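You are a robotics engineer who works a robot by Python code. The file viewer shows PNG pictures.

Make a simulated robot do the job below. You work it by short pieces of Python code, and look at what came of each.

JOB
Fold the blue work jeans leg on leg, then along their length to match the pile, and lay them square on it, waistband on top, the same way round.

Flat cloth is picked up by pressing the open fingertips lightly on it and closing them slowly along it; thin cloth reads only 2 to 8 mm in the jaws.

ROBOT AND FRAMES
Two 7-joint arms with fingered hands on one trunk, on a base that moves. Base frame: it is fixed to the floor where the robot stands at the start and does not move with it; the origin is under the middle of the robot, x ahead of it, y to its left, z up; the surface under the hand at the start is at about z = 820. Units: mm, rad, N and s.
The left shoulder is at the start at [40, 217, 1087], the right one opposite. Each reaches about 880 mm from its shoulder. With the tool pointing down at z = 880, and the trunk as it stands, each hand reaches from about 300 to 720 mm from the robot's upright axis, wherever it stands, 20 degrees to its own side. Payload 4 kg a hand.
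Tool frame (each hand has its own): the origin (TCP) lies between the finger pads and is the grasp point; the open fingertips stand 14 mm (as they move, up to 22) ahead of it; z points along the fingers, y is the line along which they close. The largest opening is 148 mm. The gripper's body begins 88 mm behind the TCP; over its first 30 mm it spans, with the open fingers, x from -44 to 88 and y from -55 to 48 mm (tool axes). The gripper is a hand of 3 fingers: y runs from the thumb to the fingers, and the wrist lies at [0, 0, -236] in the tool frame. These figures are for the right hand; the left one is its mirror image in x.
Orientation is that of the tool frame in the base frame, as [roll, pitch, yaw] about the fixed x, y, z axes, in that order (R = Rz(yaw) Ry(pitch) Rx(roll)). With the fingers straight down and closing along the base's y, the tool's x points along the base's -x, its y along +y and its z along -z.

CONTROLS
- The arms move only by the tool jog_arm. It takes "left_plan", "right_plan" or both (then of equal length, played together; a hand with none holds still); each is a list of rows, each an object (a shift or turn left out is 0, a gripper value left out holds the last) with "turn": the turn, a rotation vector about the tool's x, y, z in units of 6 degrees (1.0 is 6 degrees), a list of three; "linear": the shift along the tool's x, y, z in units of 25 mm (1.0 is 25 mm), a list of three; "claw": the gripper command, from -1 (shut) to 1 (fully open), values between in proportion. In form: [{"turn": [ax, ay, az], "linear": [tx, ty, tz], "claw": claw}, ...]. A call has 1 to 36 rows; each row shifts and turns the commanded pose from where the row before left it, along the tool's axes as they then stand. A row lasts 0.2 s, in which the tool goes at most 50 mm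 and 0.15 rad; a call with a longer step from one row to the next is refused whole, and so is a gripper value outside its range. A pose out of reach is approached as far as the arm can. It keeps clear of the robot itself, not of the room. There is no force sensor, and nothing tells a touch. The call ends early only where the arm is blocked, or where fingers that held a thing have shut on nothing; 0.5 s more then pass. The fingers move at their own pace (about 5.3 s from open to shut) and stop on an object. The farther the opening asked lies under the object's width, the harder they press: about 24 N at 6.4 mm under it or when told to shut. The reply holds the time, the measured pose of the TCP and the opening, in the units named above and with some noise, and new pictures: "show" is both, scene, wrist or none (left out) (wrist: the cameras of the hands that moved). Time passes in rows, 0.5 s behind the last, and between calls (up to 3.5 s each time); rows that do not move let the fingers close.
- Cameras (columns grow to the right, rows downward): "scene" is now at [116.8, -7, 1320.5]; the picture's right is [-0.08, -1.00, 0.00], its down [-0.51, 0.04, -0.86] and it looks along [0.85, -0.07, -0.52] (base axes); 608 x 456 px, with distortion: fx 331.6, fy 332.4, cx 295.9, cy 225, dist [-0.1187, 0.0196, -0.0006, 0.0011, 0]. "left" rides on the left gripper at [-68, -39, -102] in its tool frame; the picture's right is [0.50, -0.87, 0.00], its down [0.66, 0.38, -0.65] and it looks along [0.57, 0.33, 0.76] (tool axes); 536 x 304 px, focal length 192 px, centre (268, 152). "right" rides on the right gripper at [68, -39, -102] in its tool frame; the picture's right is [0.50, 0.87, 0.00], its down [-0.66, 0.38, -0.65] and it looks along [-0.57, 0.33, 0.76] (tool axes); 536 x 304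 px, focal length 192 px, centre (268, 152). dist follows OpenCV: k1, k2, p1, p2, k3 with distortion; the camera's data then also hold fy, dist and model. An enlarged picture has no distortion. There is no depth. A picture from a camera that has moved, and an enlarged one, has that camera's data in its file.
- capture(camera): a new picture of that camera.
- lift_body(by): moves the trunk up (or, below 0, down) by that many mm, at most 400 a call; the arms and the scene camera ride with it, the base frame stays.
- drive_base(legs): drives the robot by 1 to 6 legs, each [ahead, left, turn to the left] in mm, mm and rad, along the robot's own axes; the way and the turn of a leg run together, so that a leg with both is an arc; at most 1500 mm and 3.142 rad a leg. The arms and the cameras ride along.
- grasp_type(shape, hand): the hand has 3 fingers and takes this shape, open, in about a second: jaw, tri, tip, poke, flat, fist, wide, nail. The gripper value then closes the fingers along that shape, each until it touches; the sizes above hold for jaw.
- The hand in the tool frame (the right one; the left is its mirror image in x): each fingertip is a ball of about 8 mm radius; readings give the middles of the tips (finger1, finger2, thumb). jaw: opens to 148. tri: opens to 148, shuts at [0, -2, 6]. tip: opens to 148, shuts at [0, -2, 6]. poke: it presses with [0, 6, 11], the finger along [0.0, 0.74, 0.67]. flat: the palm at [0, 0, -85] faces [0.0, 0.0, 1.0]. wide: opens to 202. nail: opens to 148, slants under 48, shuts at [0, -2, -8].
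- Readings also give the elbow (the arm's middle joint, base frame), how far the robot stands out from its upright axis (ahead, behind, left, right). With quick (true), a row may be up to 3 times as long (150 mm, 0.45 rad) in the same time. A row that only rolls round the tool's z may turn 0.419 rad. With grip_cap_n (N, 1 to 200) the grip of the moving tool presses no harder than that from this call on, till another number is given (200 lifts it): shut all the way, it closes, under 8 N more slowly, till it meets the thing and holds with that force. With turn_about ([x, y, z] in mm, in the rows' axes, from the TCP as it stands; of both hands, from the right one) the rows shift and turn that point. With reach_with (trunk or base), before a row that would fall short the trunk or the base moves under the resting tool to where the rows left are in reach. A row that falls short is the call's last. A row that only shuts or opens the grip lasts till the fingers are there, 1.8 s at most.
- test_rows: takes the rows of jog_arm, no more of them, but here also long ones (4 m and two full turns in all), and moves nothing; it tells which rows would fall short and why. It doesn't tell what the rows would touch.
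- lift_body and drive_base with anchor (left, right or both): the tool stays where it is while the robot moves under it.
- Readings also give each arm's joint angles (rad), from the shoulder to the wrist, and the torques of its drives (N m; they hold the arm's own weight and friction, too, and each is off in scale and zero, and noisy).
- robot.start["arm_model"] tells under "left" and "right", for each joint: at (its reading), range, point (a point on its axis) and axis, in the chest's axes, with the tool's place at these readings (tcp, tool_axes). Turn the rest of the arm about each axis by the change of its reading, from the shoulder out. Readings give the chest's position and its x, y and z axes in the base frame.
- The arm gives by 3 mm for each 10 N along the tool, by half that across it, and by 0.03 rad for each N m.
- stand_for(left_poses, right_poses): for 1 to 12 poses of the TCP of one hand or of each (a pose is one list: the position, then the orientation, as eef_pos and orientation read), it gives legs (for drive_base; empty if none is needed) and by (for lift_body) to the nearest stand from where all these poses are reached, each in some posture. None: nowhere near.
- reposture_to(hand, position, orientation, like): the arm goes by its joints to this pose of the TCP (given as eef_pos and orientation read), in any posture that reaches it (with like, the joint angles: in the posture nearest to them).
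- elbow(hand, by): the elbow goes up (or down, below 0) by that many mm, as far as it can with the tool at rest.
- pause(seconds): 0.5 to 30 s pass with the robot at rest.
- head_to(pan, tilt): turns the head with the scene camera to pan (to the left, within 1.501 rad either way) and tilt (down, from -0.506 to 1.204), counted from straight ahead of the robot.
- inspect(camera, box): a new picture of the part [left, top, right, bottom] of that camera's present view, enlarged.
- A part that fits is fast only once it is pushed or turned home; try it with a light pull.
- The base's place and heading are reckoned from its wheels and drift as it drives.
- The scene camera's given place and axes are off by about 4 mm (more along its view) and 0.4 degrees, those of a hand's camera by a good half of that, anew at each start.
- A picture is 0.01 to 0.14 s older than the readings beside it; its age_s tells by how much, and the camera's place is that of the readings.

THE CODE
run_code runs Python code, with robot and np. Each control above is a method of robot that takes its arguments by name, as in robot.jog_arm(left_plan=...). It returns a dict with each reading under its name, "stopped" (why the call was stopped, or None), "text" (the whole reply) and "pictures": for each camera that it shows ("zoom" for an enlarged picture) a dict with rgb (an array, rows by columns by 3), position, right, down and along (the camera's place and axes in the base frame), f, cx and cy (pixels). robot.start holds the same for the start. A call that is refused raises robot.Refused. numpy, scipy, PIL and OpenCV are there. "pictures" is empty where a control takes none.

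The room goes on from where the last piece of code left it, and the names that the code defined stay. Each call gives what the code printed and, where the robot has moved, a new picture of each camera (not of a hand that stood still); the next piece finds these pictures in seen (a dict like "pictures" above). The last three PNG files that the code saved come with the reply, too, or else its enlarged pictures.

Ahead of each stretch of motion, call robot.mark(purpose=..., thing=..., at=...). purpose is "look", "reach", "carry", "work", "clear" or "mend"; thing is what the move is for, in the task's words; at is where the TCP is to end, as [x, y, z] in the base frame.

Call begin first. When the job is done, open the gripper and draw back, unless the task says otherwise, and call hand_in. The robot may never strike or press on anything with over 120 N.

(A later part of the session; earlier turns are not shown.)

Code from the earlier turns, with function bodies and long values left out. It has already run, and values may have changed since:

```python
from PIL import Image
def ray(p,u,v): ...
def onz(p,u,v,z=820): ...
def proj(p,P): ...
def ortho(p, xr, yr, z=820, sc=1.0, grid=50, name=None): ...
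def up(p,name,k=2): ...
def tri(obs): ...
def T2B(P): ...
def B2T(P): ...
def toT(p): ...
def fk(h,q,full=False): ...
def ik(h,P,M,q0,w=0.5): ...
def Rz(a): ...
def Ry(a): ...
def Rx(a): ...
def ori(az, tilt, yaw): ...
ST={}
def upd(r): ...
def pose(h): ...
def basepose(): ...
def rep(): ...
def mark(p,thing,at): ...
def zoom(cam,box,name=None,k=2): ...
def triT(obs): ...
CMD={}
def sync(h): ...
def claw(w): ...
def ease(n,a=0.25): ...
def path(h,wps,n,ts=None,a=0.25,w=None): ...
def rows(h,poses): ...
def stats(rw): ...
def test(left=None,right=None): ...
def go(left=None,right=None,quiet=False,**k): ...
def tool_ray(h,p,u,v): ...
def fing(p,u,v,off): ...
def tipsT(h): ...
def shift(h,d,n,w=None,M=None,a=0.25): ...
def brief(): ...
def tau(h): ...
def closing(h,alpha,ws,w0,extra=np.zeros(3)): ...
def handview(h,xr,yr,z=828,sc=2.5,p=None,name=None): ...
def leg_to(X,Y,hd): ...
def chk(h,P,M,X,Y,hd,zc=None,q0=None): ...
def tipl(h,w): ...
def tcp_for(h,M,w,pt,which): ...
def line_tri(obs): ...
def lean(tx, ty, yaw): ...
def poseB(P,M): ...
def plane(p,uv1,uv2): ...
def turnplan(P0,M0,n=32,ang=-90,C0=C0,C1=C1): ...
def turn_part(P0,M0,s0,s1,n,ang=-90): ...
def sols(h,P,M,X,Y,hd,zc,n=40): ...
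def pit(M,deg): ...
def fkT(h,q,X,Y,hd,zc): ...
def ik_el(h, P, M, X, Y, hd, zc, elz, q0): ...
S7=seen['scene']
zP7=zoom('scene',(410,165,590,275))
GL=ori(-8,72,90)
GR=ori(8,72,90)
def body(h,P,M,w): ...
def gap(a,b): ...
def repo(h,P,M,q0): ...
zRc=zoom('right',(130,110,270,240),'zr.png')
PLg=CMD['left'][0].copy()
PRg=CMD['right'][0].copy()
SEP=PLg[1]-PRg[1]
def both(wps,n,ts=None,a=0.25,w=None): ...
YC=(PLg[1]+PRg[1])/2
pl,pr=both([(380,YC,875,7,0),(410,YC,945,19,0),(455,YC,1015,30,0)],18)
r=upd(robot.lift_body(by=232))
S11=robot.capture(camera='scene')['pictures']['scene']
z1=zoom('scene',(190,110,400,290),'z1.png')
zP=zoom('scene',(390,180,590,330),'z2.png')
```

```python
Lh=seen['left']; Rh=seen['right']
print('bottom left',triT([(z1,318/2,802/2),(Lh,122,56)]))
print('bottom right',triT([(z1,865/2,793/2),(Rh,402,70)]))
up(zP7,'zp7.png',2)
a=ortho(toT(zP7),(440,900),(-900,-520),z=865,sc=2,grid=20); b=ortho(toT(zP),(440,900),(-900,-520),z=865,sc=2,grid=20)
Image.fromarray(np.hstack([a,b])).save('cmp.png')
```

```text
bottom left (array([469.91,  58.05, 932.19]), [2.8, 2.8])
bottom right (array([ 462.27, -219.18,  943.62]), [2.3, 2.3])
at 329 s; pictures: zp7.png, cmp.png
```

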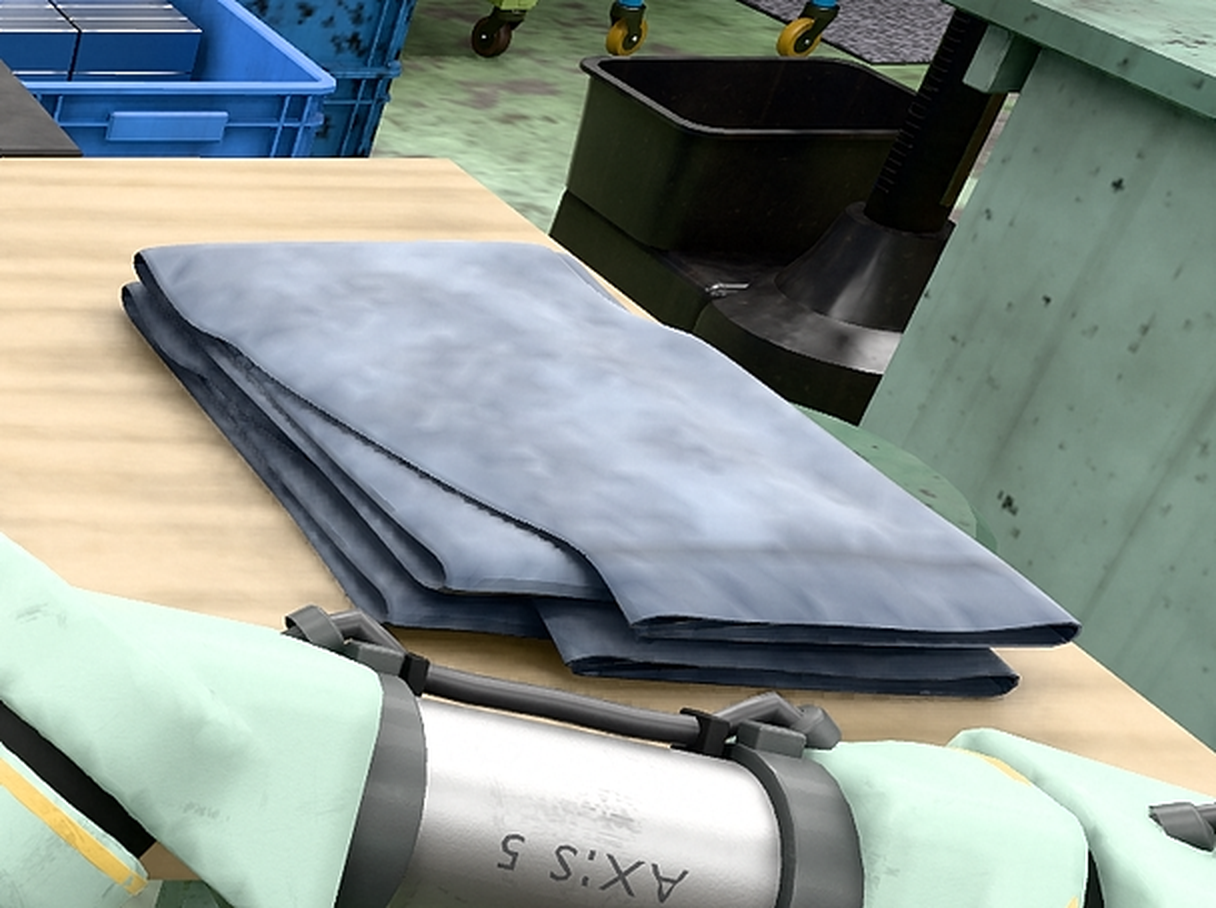

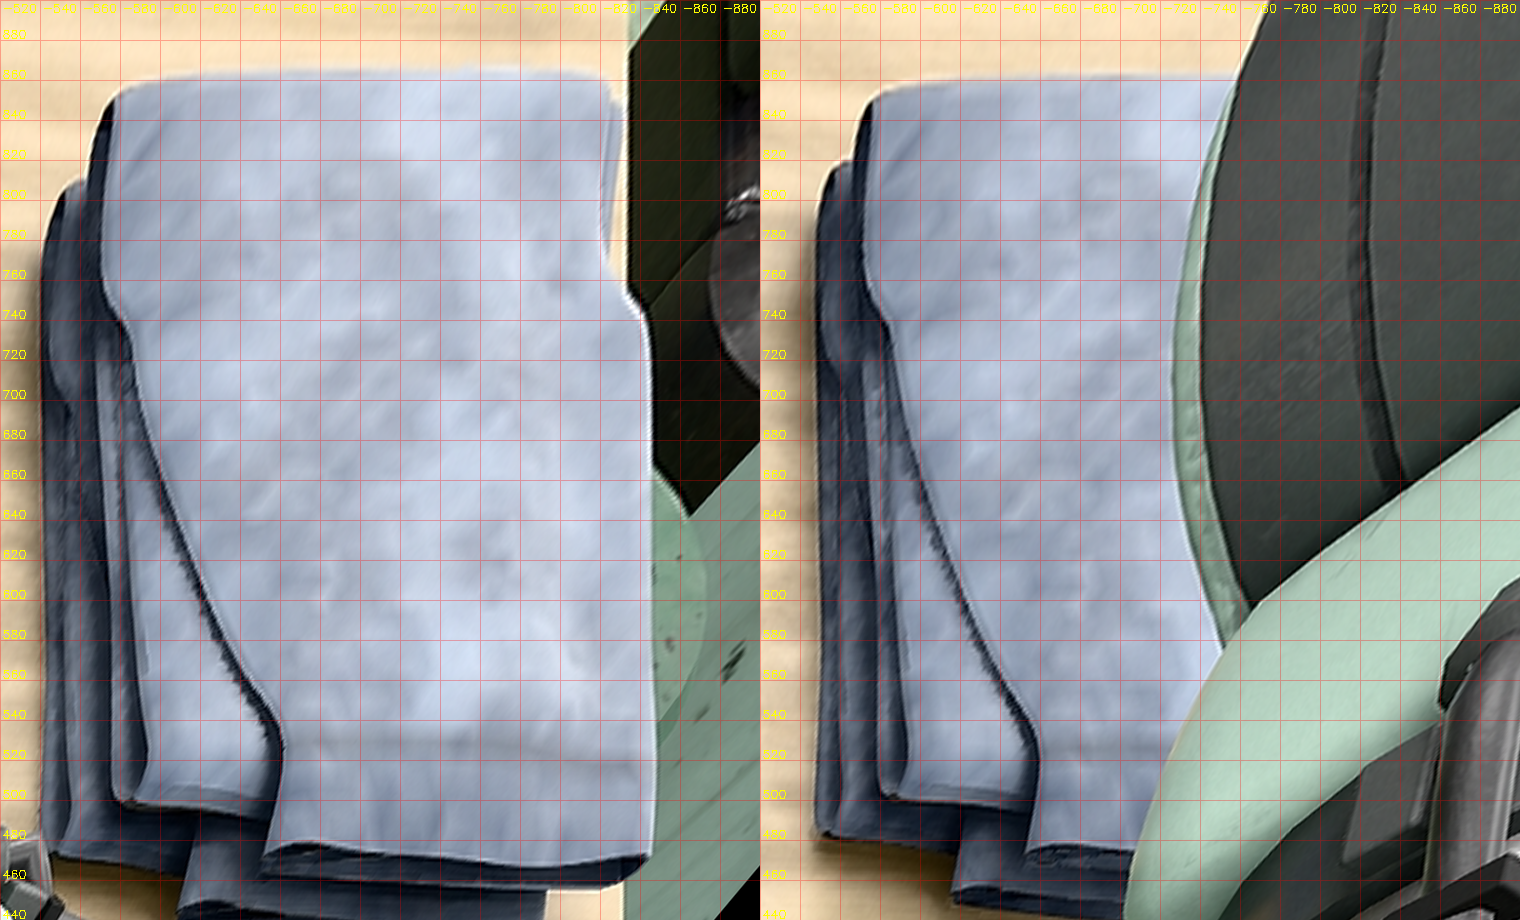

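```python
ims=[ortho(toT(p),(-700,1100),(-1800,200),z=0,sc=0.3,grid=200) for p in (S7,S11,Rh,zRc)]
Rr_=robot.capture(camera='right')['pictures']['right']
ims[3]=ortho(toT(Lh),(-700,1100),(-1800,200),z=0,sc=0.3,grid=200)
Image.fromarray(np.vstack([np.hstack(ims[:2]),np.hstack(ims[2:])])).save('floor.png')
print([l for l in ST.keys()])
print(ST['stands out'])
```

```text
['stopped', 'time', 'left_eef_pos', 'left_orientation', 'left_width', 'left_shape', 'left_fingertips', 'left_joint angles', 'left_joint torques', 'left_elbow', 'right_eef_pos', 'right_orientation', 'right_width', 'right_shape', 'right_fingertips', 'right_joint angles', 'right_joint torques', 'right_elbow', 'trunk travel left (down, up)', 'robot x, y, heading', 'stands out', 'chest position', 'chest axes', 'head pan, tilt', 'arm_model', "left joints allow a turn about the tool's z of", "right joints allow a turn about the tool's z of", 'stopped in row 4 (right hand)', 'stopped in row 8 (right hand)']
[800.0, 280.0, 320.0, 320.0]
at 329 s; pictures: floor.png
```

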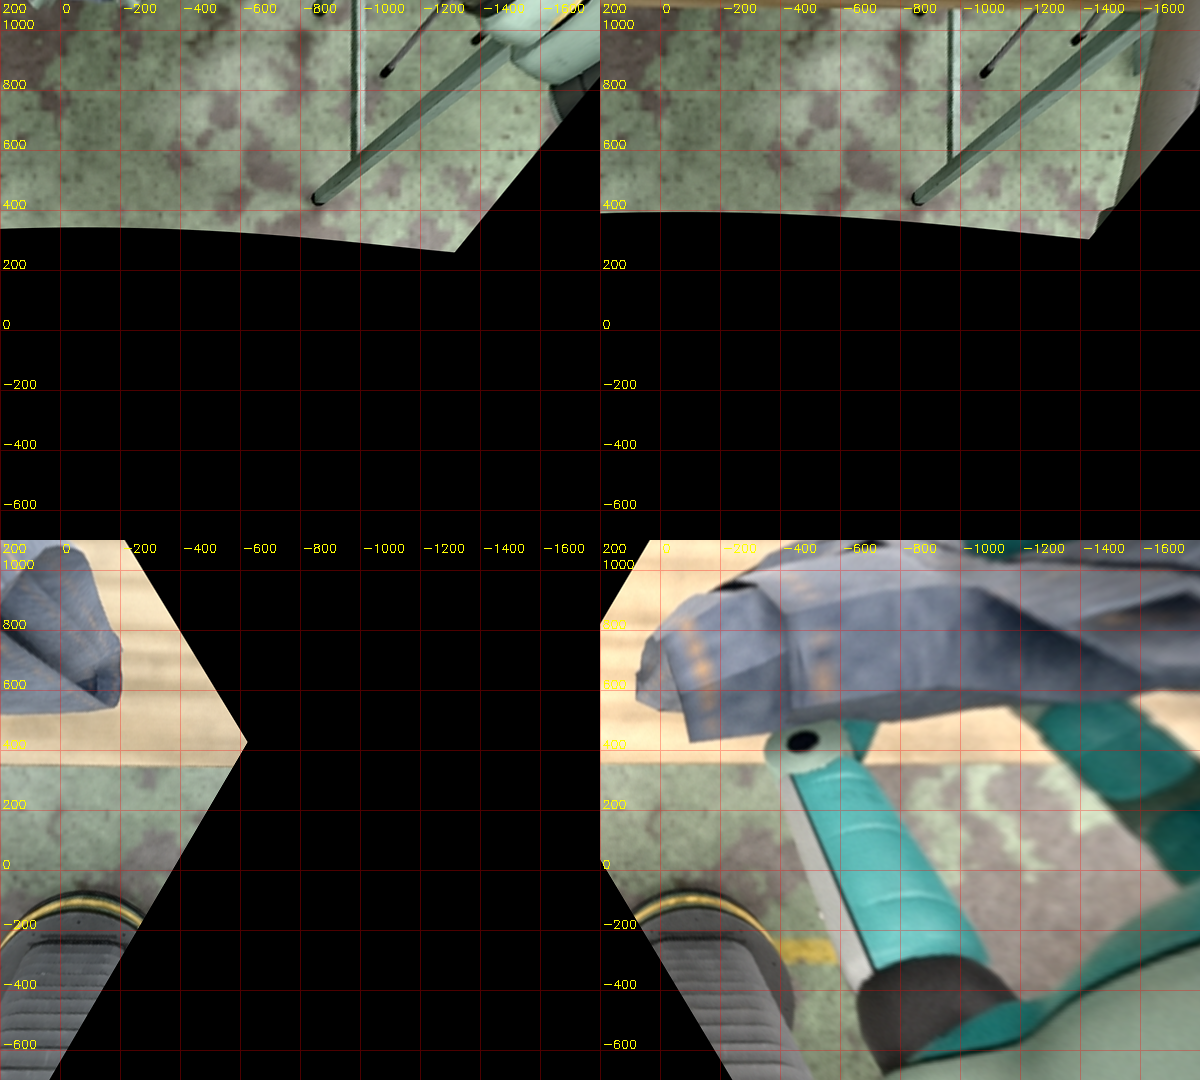

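```python
r=upd(robot.drive_base(legs=[leg_to(66,-708,0)])); print(r['stopped'])
r=upd(robot.head_to(pan=0.0,tilt=0.75))
sync('left'); sync('right'); rep()
z1=zoom('scene',(180,130,420,380),'z1.png')
```

```text
None
t 335.5 stopped None base (array([  72.06, -711.75]), np.float64(0.1044503004141676)) chest z 1245.8
left [ 840.04 -652.98 1244.  ] z [ 0.66 -0.13 -0.74] y [-0.74  0.03 -0.67] w 21.1 
   q [ 1.8   0.17 -1.38  0.9   1.64 -1.49 -2.03] tau [24.39  1.65  6.06  0.43 -0.61  0.45 -0.32] elb [ 462.93 -463.45 1335.  ] 
   tips [ -4.    6.9   1.5   4.8   6.7   1.2  -0.2 -18.2   5.2]
right [ 839.57 -770.14 1246.3 ] z [ 0.66  0.13 -0.74] y [-0.74 -0.05 -0.67] w 16.5 
   q [ 1.75  0.15 -1.23  0.89  1.57 -1.58 -2.05] tau [22.54  0.52  5.47  2.02 -0.76  0.51 -0.04] elb [ 466.66 -955.9  1322.  ] 
   tips [  4.5  -1.7   4.6  -4.    1.1   4.    0.5 -22.1   3.5]
at 336 s; pictures: scene, right, left, z1.png
```

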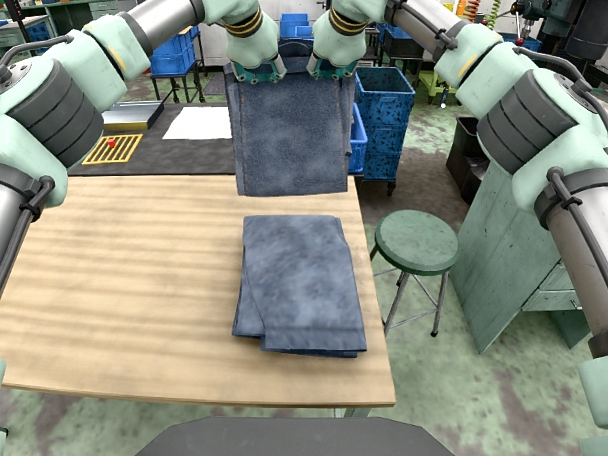

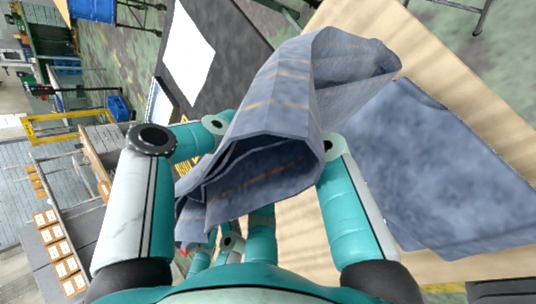

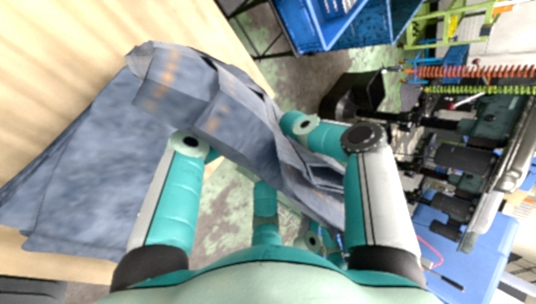

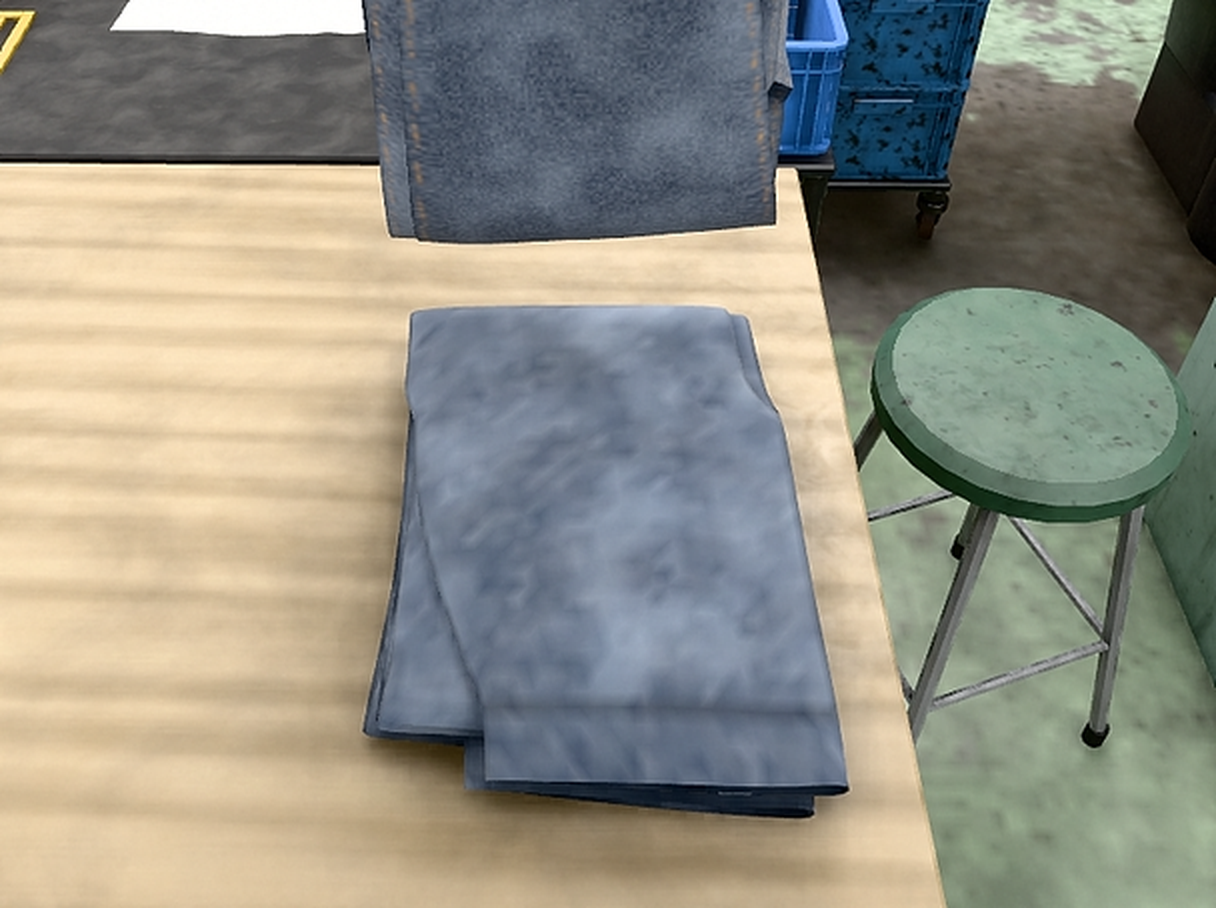

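```python
zS12=z1; Lh=seen['left']; Rh=seen['right']; S12=seen['scene']
zR12=zoom('right',(330,20,536,280),'zr.png'); zL12=zoom('left',(0,20,200,280),'zl.png')
print('table',[np.round(onz(toT(S12),u,v,820),1) for u,v in [(20,384),(200,398),(394,402),(353,176)]])
a=ortho(toT(zS12),(440,900),(-900,-520),z=865,sc=1.5,grid=20); b=ortho(toT(zR12),(440,900),(-900,-520),z=865,sc=1.5,grid=20); c=ortho(toT(zL12),(440,900),(-900,-520),z=865,sc=1.5,grid=20)
Image.fromarray(np.hstack([c,a,b])).save('cmp.png')
```

```text
table [array([ 393.4, -154.3,  820. ]), array([ 391.8, -533.8,  820. ]), array([ 385. , -894.8,  820. ]), array([1101.5, -904.7,  820. ])]
at 336 s; pictures: zr.png, zl.png, cmp.png
```

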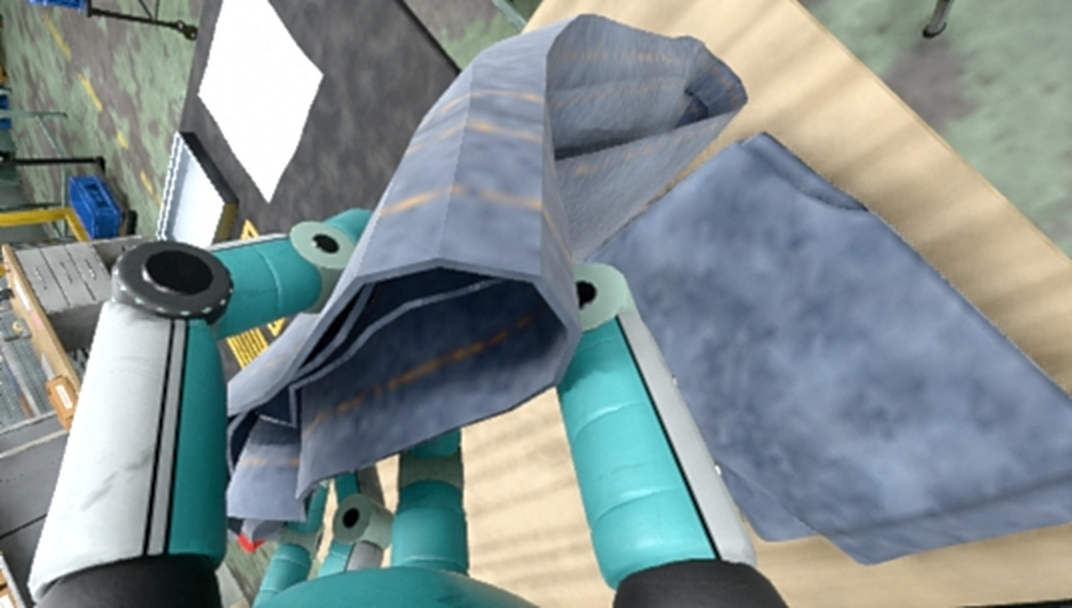

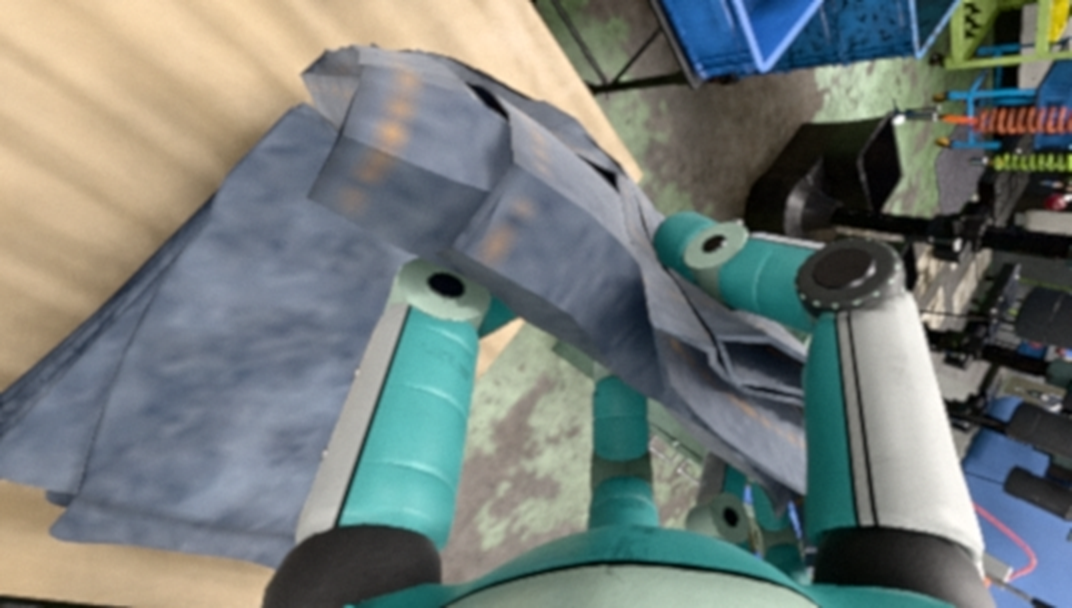

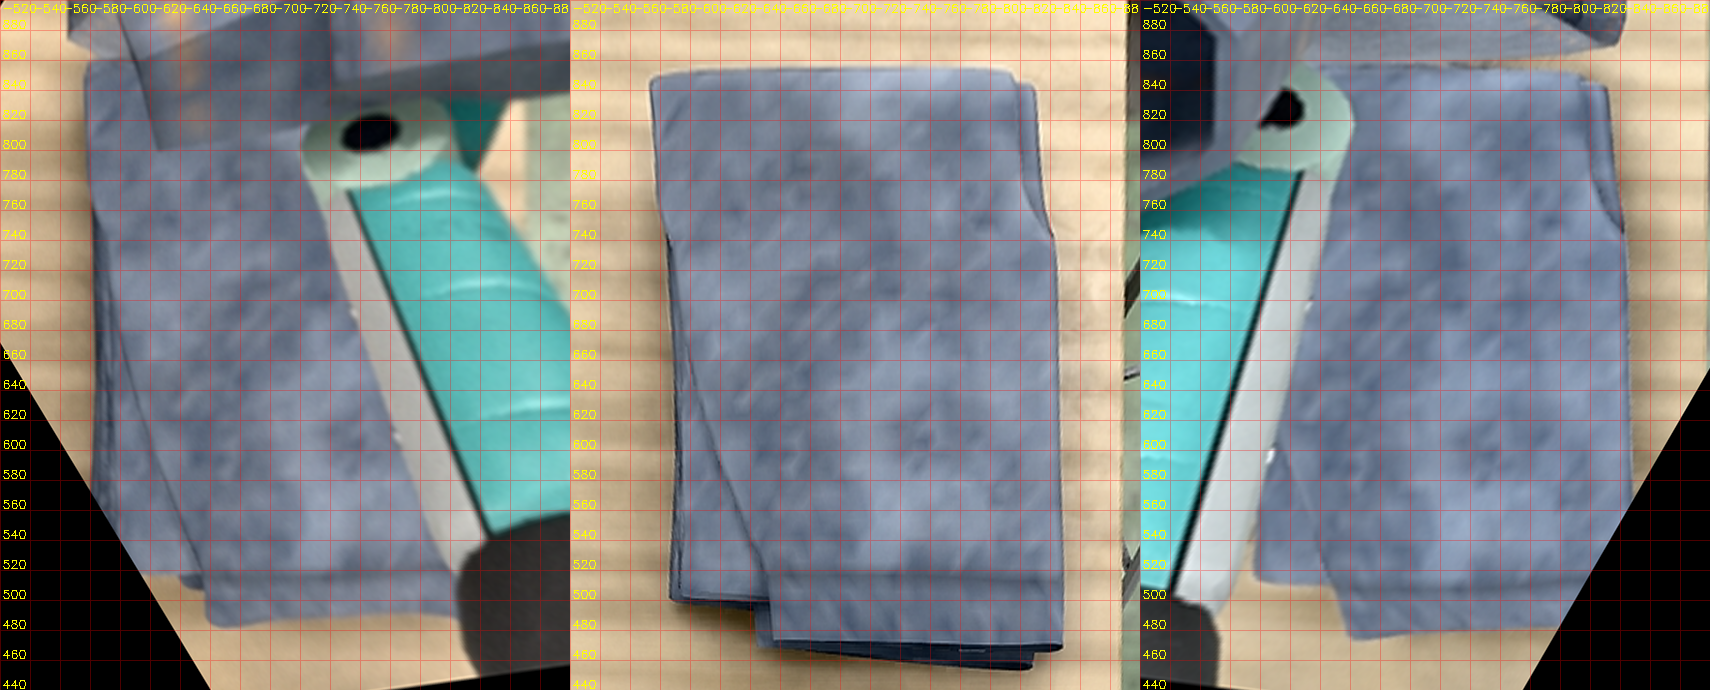

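```python
print('bottom left',triT([(zS12,388/2,236/2),(zL12,302/2,75/2)]))
print('bottom right',triT([(zS12,776/2,223/2),(zR12,748/2,100/2)]))
print('pile far left',triT([(zS12,412/2,313/2),(zL12,303/2,103/2)]))
print('pile far right',triT([(zS12,747/2,317/2),(zR12,764/2,132/2)]))
print('pile crotch',triT([(zS12,778/2,413/2),(zR12,868/2,209/2)]))
print('pile waist left',triT([(zS12,486/2,780/2),(zR12,862/2,563/2),(zL12,52/2,537/2)]))
print('pile waist base',triT([(zS12,483/2,708/2),(zL12,78/2,495/2)]))
p=toT(zS12); o=np.array(p['position'])
for u,v in [(388,236),(420,241),(520,243),(650,236),(776,223)]:
    d=ray(p,u/2,v/2); print([np.round(o+d*(X-o[0])/d[0]) for X in (845,855)])
print('cabinet',[np.round(onz(toT(S12),u,v,0)) for u,v in [(480,353),(570,347),(449,275)]])
```

```text
bottom left (array([ 865.65, -564.03,  924.49]), [3.5, 3.5])
bottom right (array([ 859.36, -842.93,  941.7 ]), [3.3, 3.3])
pile far left (array([ 858.3 , -575.63,  854.44]), [3.9, 3.9])
pile far right (array([ 840.86, -830.4 ,  865.19]), [0.1, 0.1])
pile crotch (array([ 744.34, -842.95,  861.48]), [0.3, 0.3])
pile waist left (array([ 476.12, -659.88,  861.37]), [4.2, 2.6, 5.2])
pile waist base (array([ 516.36, -653.84,  864.15]), [2.4, 2.4])
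[array([ 845., -565.,  940.]), array([ 855., -563.,  932.])]
[array([ 845., -588.,  935.]), array([ 855., -586.,  928.])]
[array([ 845., -660.,  934.]), array([ 855., -659.,  926.])]
[array([ 845., -754.,  940.]), array([ 855., -755.,  932.])]
[array([ 845., -843.,  952.]), array([ 855., -845.,  944.])]
cabinet [array([  849., -1585.,     0.]), array([  849., -2074.,     0.]), array([ 1319., -1581.,    -0.])]
at 336 s; pictures: none, as the robot has not moved
```

```python
print(CMD['left'][2],CMD['right'][2])
pl,pr=both([(841,-711,1192,30,0),(824,-712,1171,30,0),(785,-715,1149,29,0),(738,-720,1117,27,0),(690,-724,1076,24,0)],30,a=0.15)
r=test(left=pl,right=pr)
if 'every row is in reach' in r['text']:
    mark("carry","folded jeans onto the pile",(524,-737,891))
    r=go(left=pl,right=pr,quiet=True); brief()
    z1=zoom('scene',(180,130,420,380),'z1.png')
```

```text
0 0
{'left_plan': (np.float64(10.7), np.float64(0.008)), 'right_plan': (np.float64(10.7), np.float64(0.008))}
every row is in reach
left fingertips at the last pose, as now bent (base frame): [[626.0, -716.0, 1070.0], [624.0, -726.0, 1071.0], [645.0, -724.0, 1087.0]]
right fingertips at the last pose, as now bent (base frame): [[624.0, -843.0, 1073.0], [623.0, -834.0, 1072.0], [638.0, -838.0, 1089.0]]
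left err [-1.96  0.2  -0.1 ] rot [-0.09  0.35  0.17] w 21.1
right err [-1.22 -0.06 -0.8 ] rot [0.03 0.34 0.19] w 16.5
["left joints allow a turn about the tool's z of: [2.269, -5.236]", "right joints allow a turn about the tool's z of: [5.236, -2.269]"]
   left tips z [1069.55 1070.42 1085.88] tau [19.26  1.87  8.    0.98 -0.81 -0.42 -0.31] tips [ -4.    6.9   1.5   4.8   6.7   1.2  -0.2 -18.2   5.2] chest 1245.8
   right tips z [1073.12 1072.31 1089.19] tau [18.18  0.61  7.85  1.5  -1.31 -0.29 -0.05] tips [  4.5  -1.7   4.6  -5.5   0.8   3.9   0.5 -22.1   3.5] chest 1245.8
at 343 s; pictures: scene, right, left, z1.png
```

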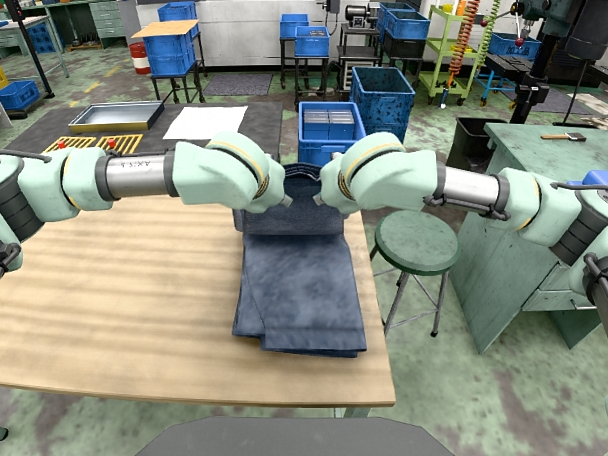

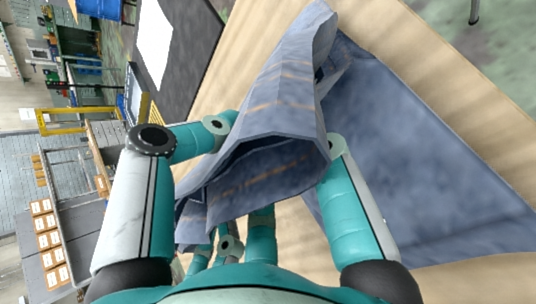

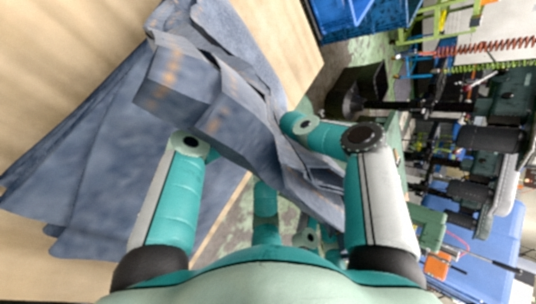

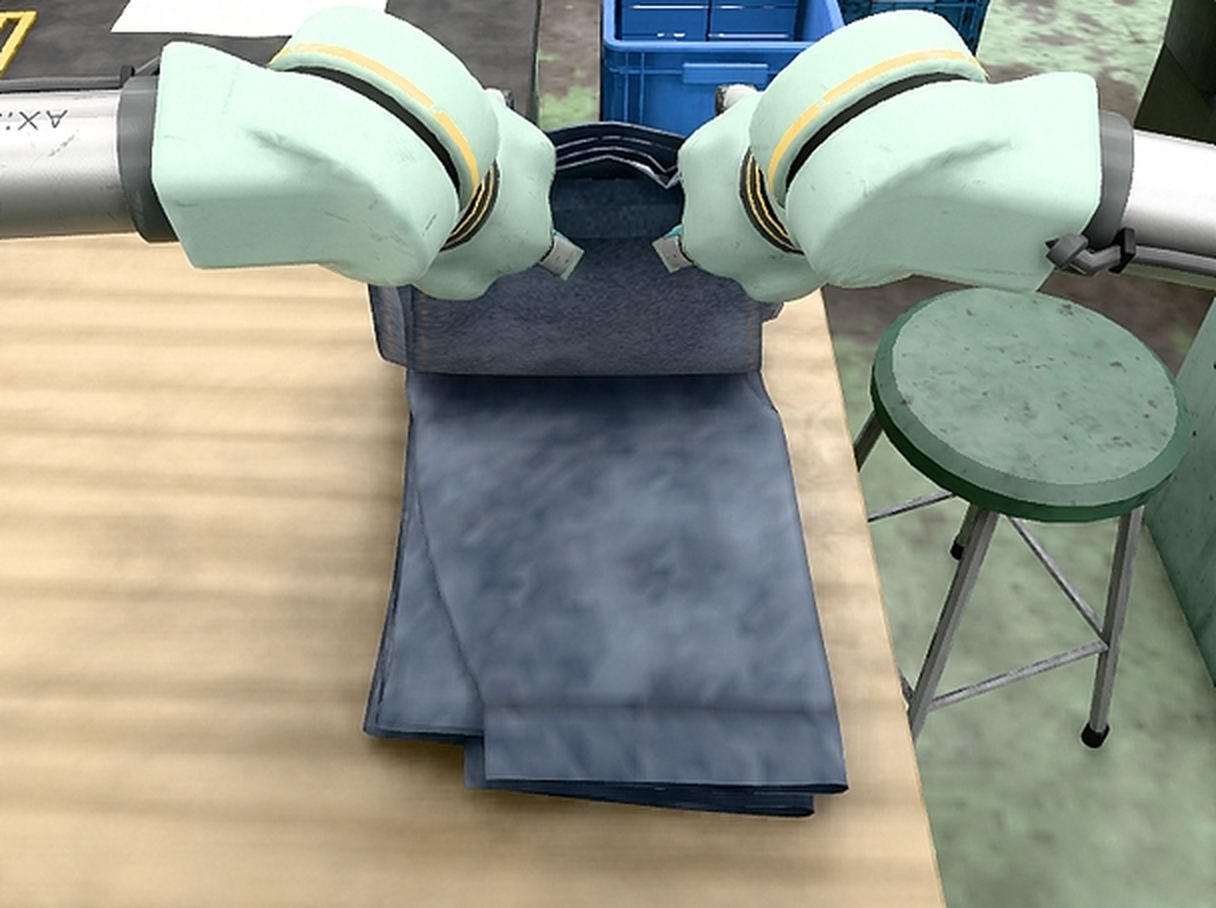

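```python
zL13=zoom('left',(90,0,330,140),'zl.png'); zR13=zoom('right',(270,0,450,140),'zr.png')
a=ortho(toT(zL13),(680,940),(-900,-500),z=880,sc=2,grid=20); b=ortho(toT(z1),(680,940),(-900,-500),z=875,sc=2,grid=20)
Image.fromarray(np.hstack([a,b])).save('cmp.png')
print(toT(zL13)['position'])
```

```text
[ 649.1  -586.22 1168.9 ]
at 343 s; pictures: zl.png, zr.png, cmp.png
```

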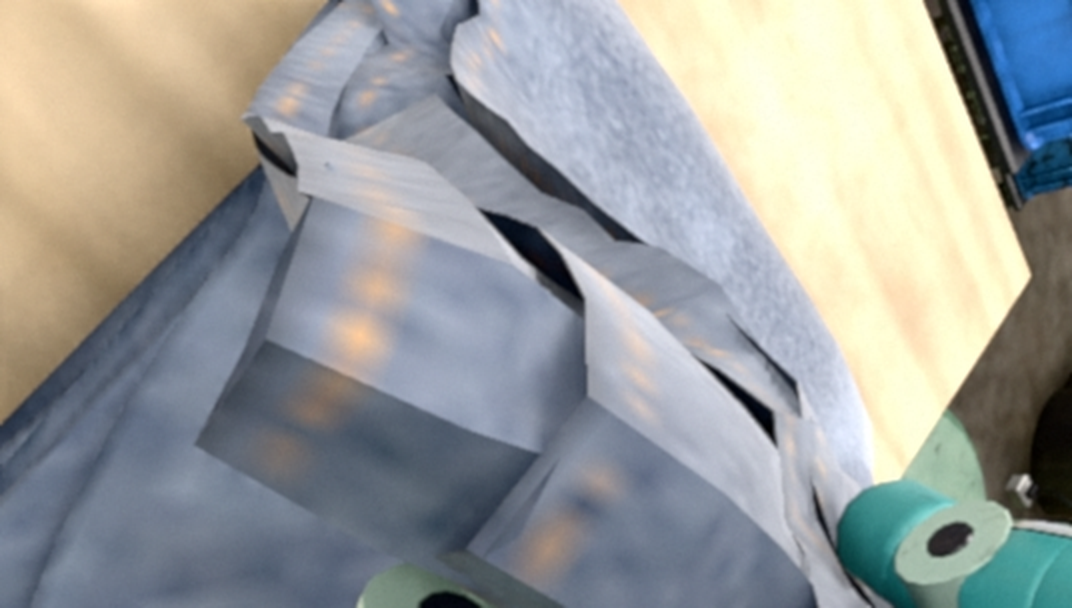

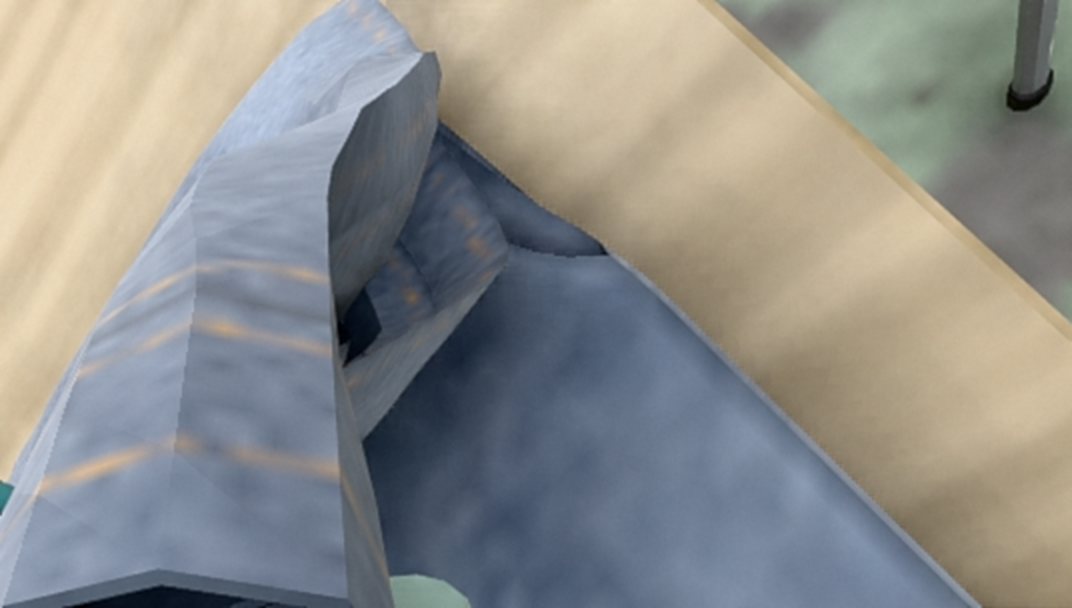

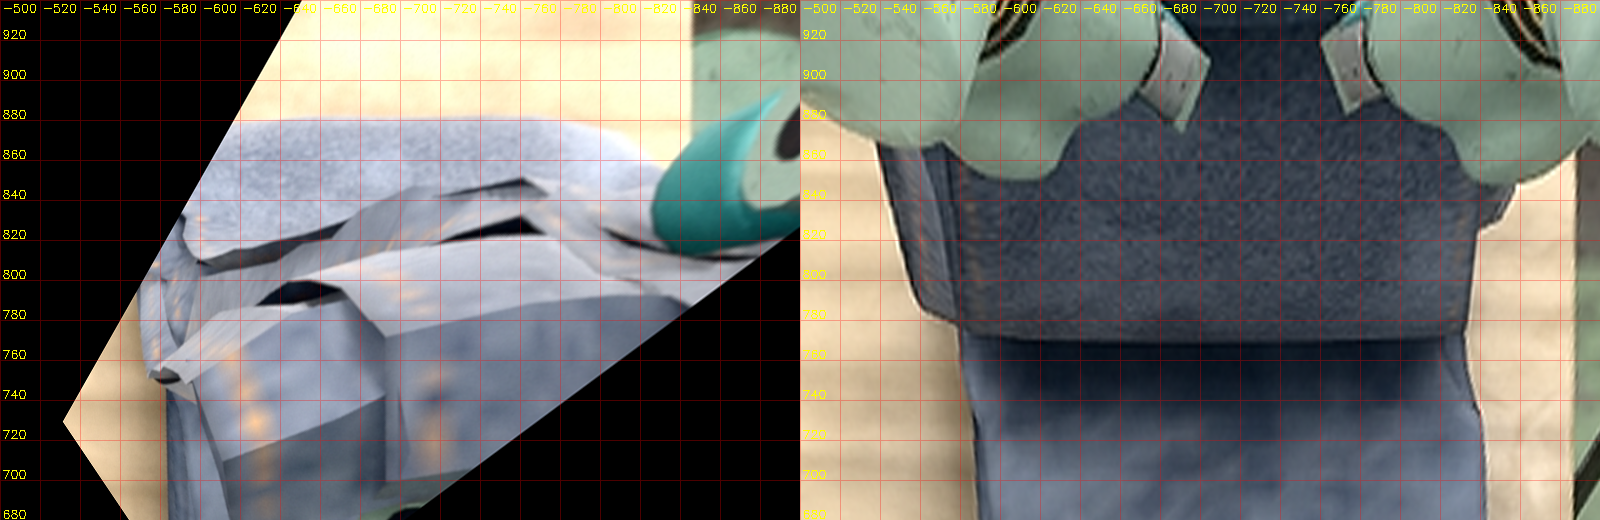

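```python
r=upd(robot.drive_base(legs=[leg_to(-112,-724,0)],anchor="both")); print(r['stopped'])
sync('left'); sync('right'); rep()
pl,pr=both([(632,-729,1016,18,0),(577,-734,953,10,0),(543,-737,912,4,0),(527,-738,892,0,0)],26,a=0.2)
r=test(left=pl,right=pr)
```

```text
None
t 347.7 stopped None base (array([-116.07, -729.96]), np.float64(-0.010141258611997146)) chest z 1245.8
left [ 687.41 -664.95 1075.9 ] z [ 0.73 -0.13 -0.67] y [-0.67  0.04 -0.74] w 21.1 
   q [ 1.52  0.21 -1.5   0.98  1.24 -1.08 -2.  ] tau [24.35  0.65  7.03  0.73 -0.48  0.56 -0.39] elb [ 286.12 -461.42 1232.  ] 
   tips [ -4.    6.9   1.5   4.8   6.7   1.2  -0.2 -18.2   5.2]
right [ 687.43 -782.07 1075.  ] z [ 0.73  0.13 -0.67] y [-0.67 -0.05 -0.74] w 16.5 
   q [ 1.46  0.19 -1.34  0.98  1.16 -1.16 -2.04] tau [22.01  0.1   5.84  2.49 -0.89  0.4   0.  ] elb [ 285.34 -983.36 1213.  ] 
   tips [  4.5  -1.7   4.6  -5.5   0.8   3.9   0.5 -22.1   3.5]
{'left_plan': (np.float64(11.8), np.float64(0.026)), 'right_plan': (np.float64(11.7), np.float64(0.026))}
every row is in reach
left fingertips at the last pose, as now bent (base frame): [[467.0, -716.0, 885.0], [464.0, -726.0, 885.0], [477.0, -724.0, 907.0]]
right fingertips at the last pose, as now bent (base frame): [[462.0, -843.0, 892.0], [461.0, -833.0, 890.0], [468.0, -837.0, 912.0]]
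at 348 s; pictures: scene
```

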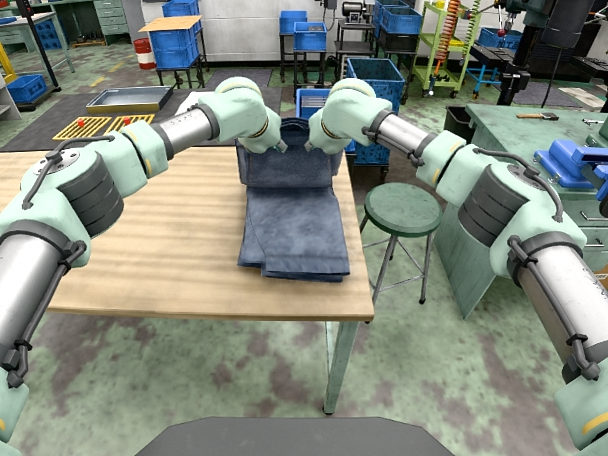

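```python
zS14=zoom('scene',(220,160,380,300),'z1.png')
a=ortho(toT(zS12),(440,800),(-900,-540),z=861,sc=2,grid=20); b=ortho(toT(zS14),(440,800),(-900,-540),z=861,sc=2,grid=20)
Image.fromarray(np.hstack([a,b])).save('cmp.png')
```

```text
at 348 s; pictures: z1.png, cmp.png
```

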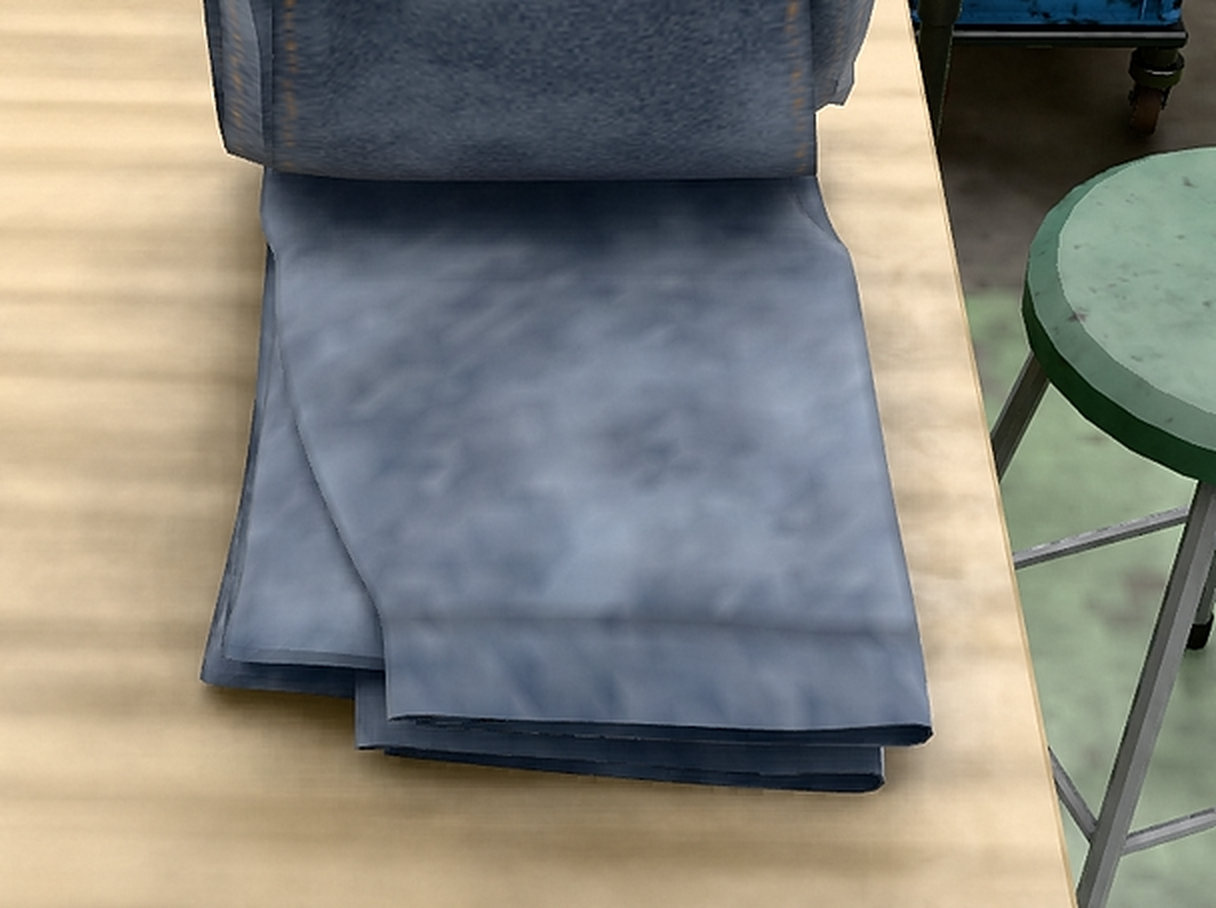

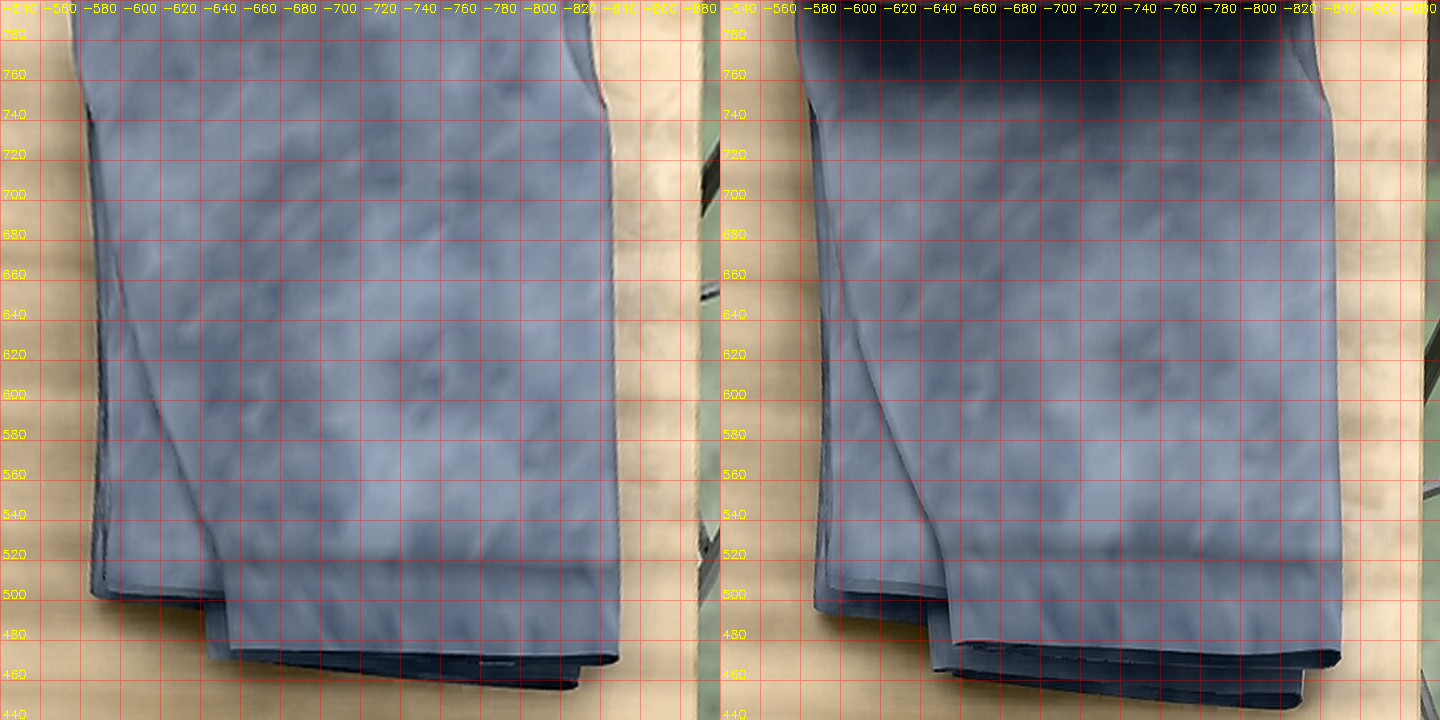

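```python
pl,pr=both([(632,-730,1016,18,0),(577,-735,953,10,0),(543,-738,913,4,0),(527,-739,893,0,0)],26,a=0.2)
r=go(left=pl,right=pr,quiet=True); brief()
zS15=zoom('scene',(220,140,380,300),'z1.png')
ortho(toT(zS15),(440,900),(-900,-520),z=890,sc=2,grid=20,name='cmp.png')
```

```text
left err [-0.78  0.24  1.3 ] rot [-0.15 -0.27  0.19] w 20.0
right err [-0.65  0.13  0.4 ] rot [-0.19  0.09 -0.06] w 16.5
["left joints allow a turn about the tool's z of: [2.793, -2.967]", "right joints allow a turn about the tool's z of: [2.793, -2.793]"]
   left tips z [888.78 888.1  910.05] tau [14.7   0.88  4.96  3.26 -0.25 -0.03 -0.26] tips [ -5.    5.5   0.9   4.9   6.2   1.   -0.2 -18.2   5.2] chest 1245.9
   right tips z [893.6  891.35 912.85] tau [14.02  0.08  5.29  4.56 -1.13 -0.13 -0.01] tips [  4.5  -1.7   4.6  -4.8   0.8   4.1  -0.6 -22.1   5. ] chest 1245.9
at 354 s; pictures: scene, right, left, z1.png, cmp.png
```

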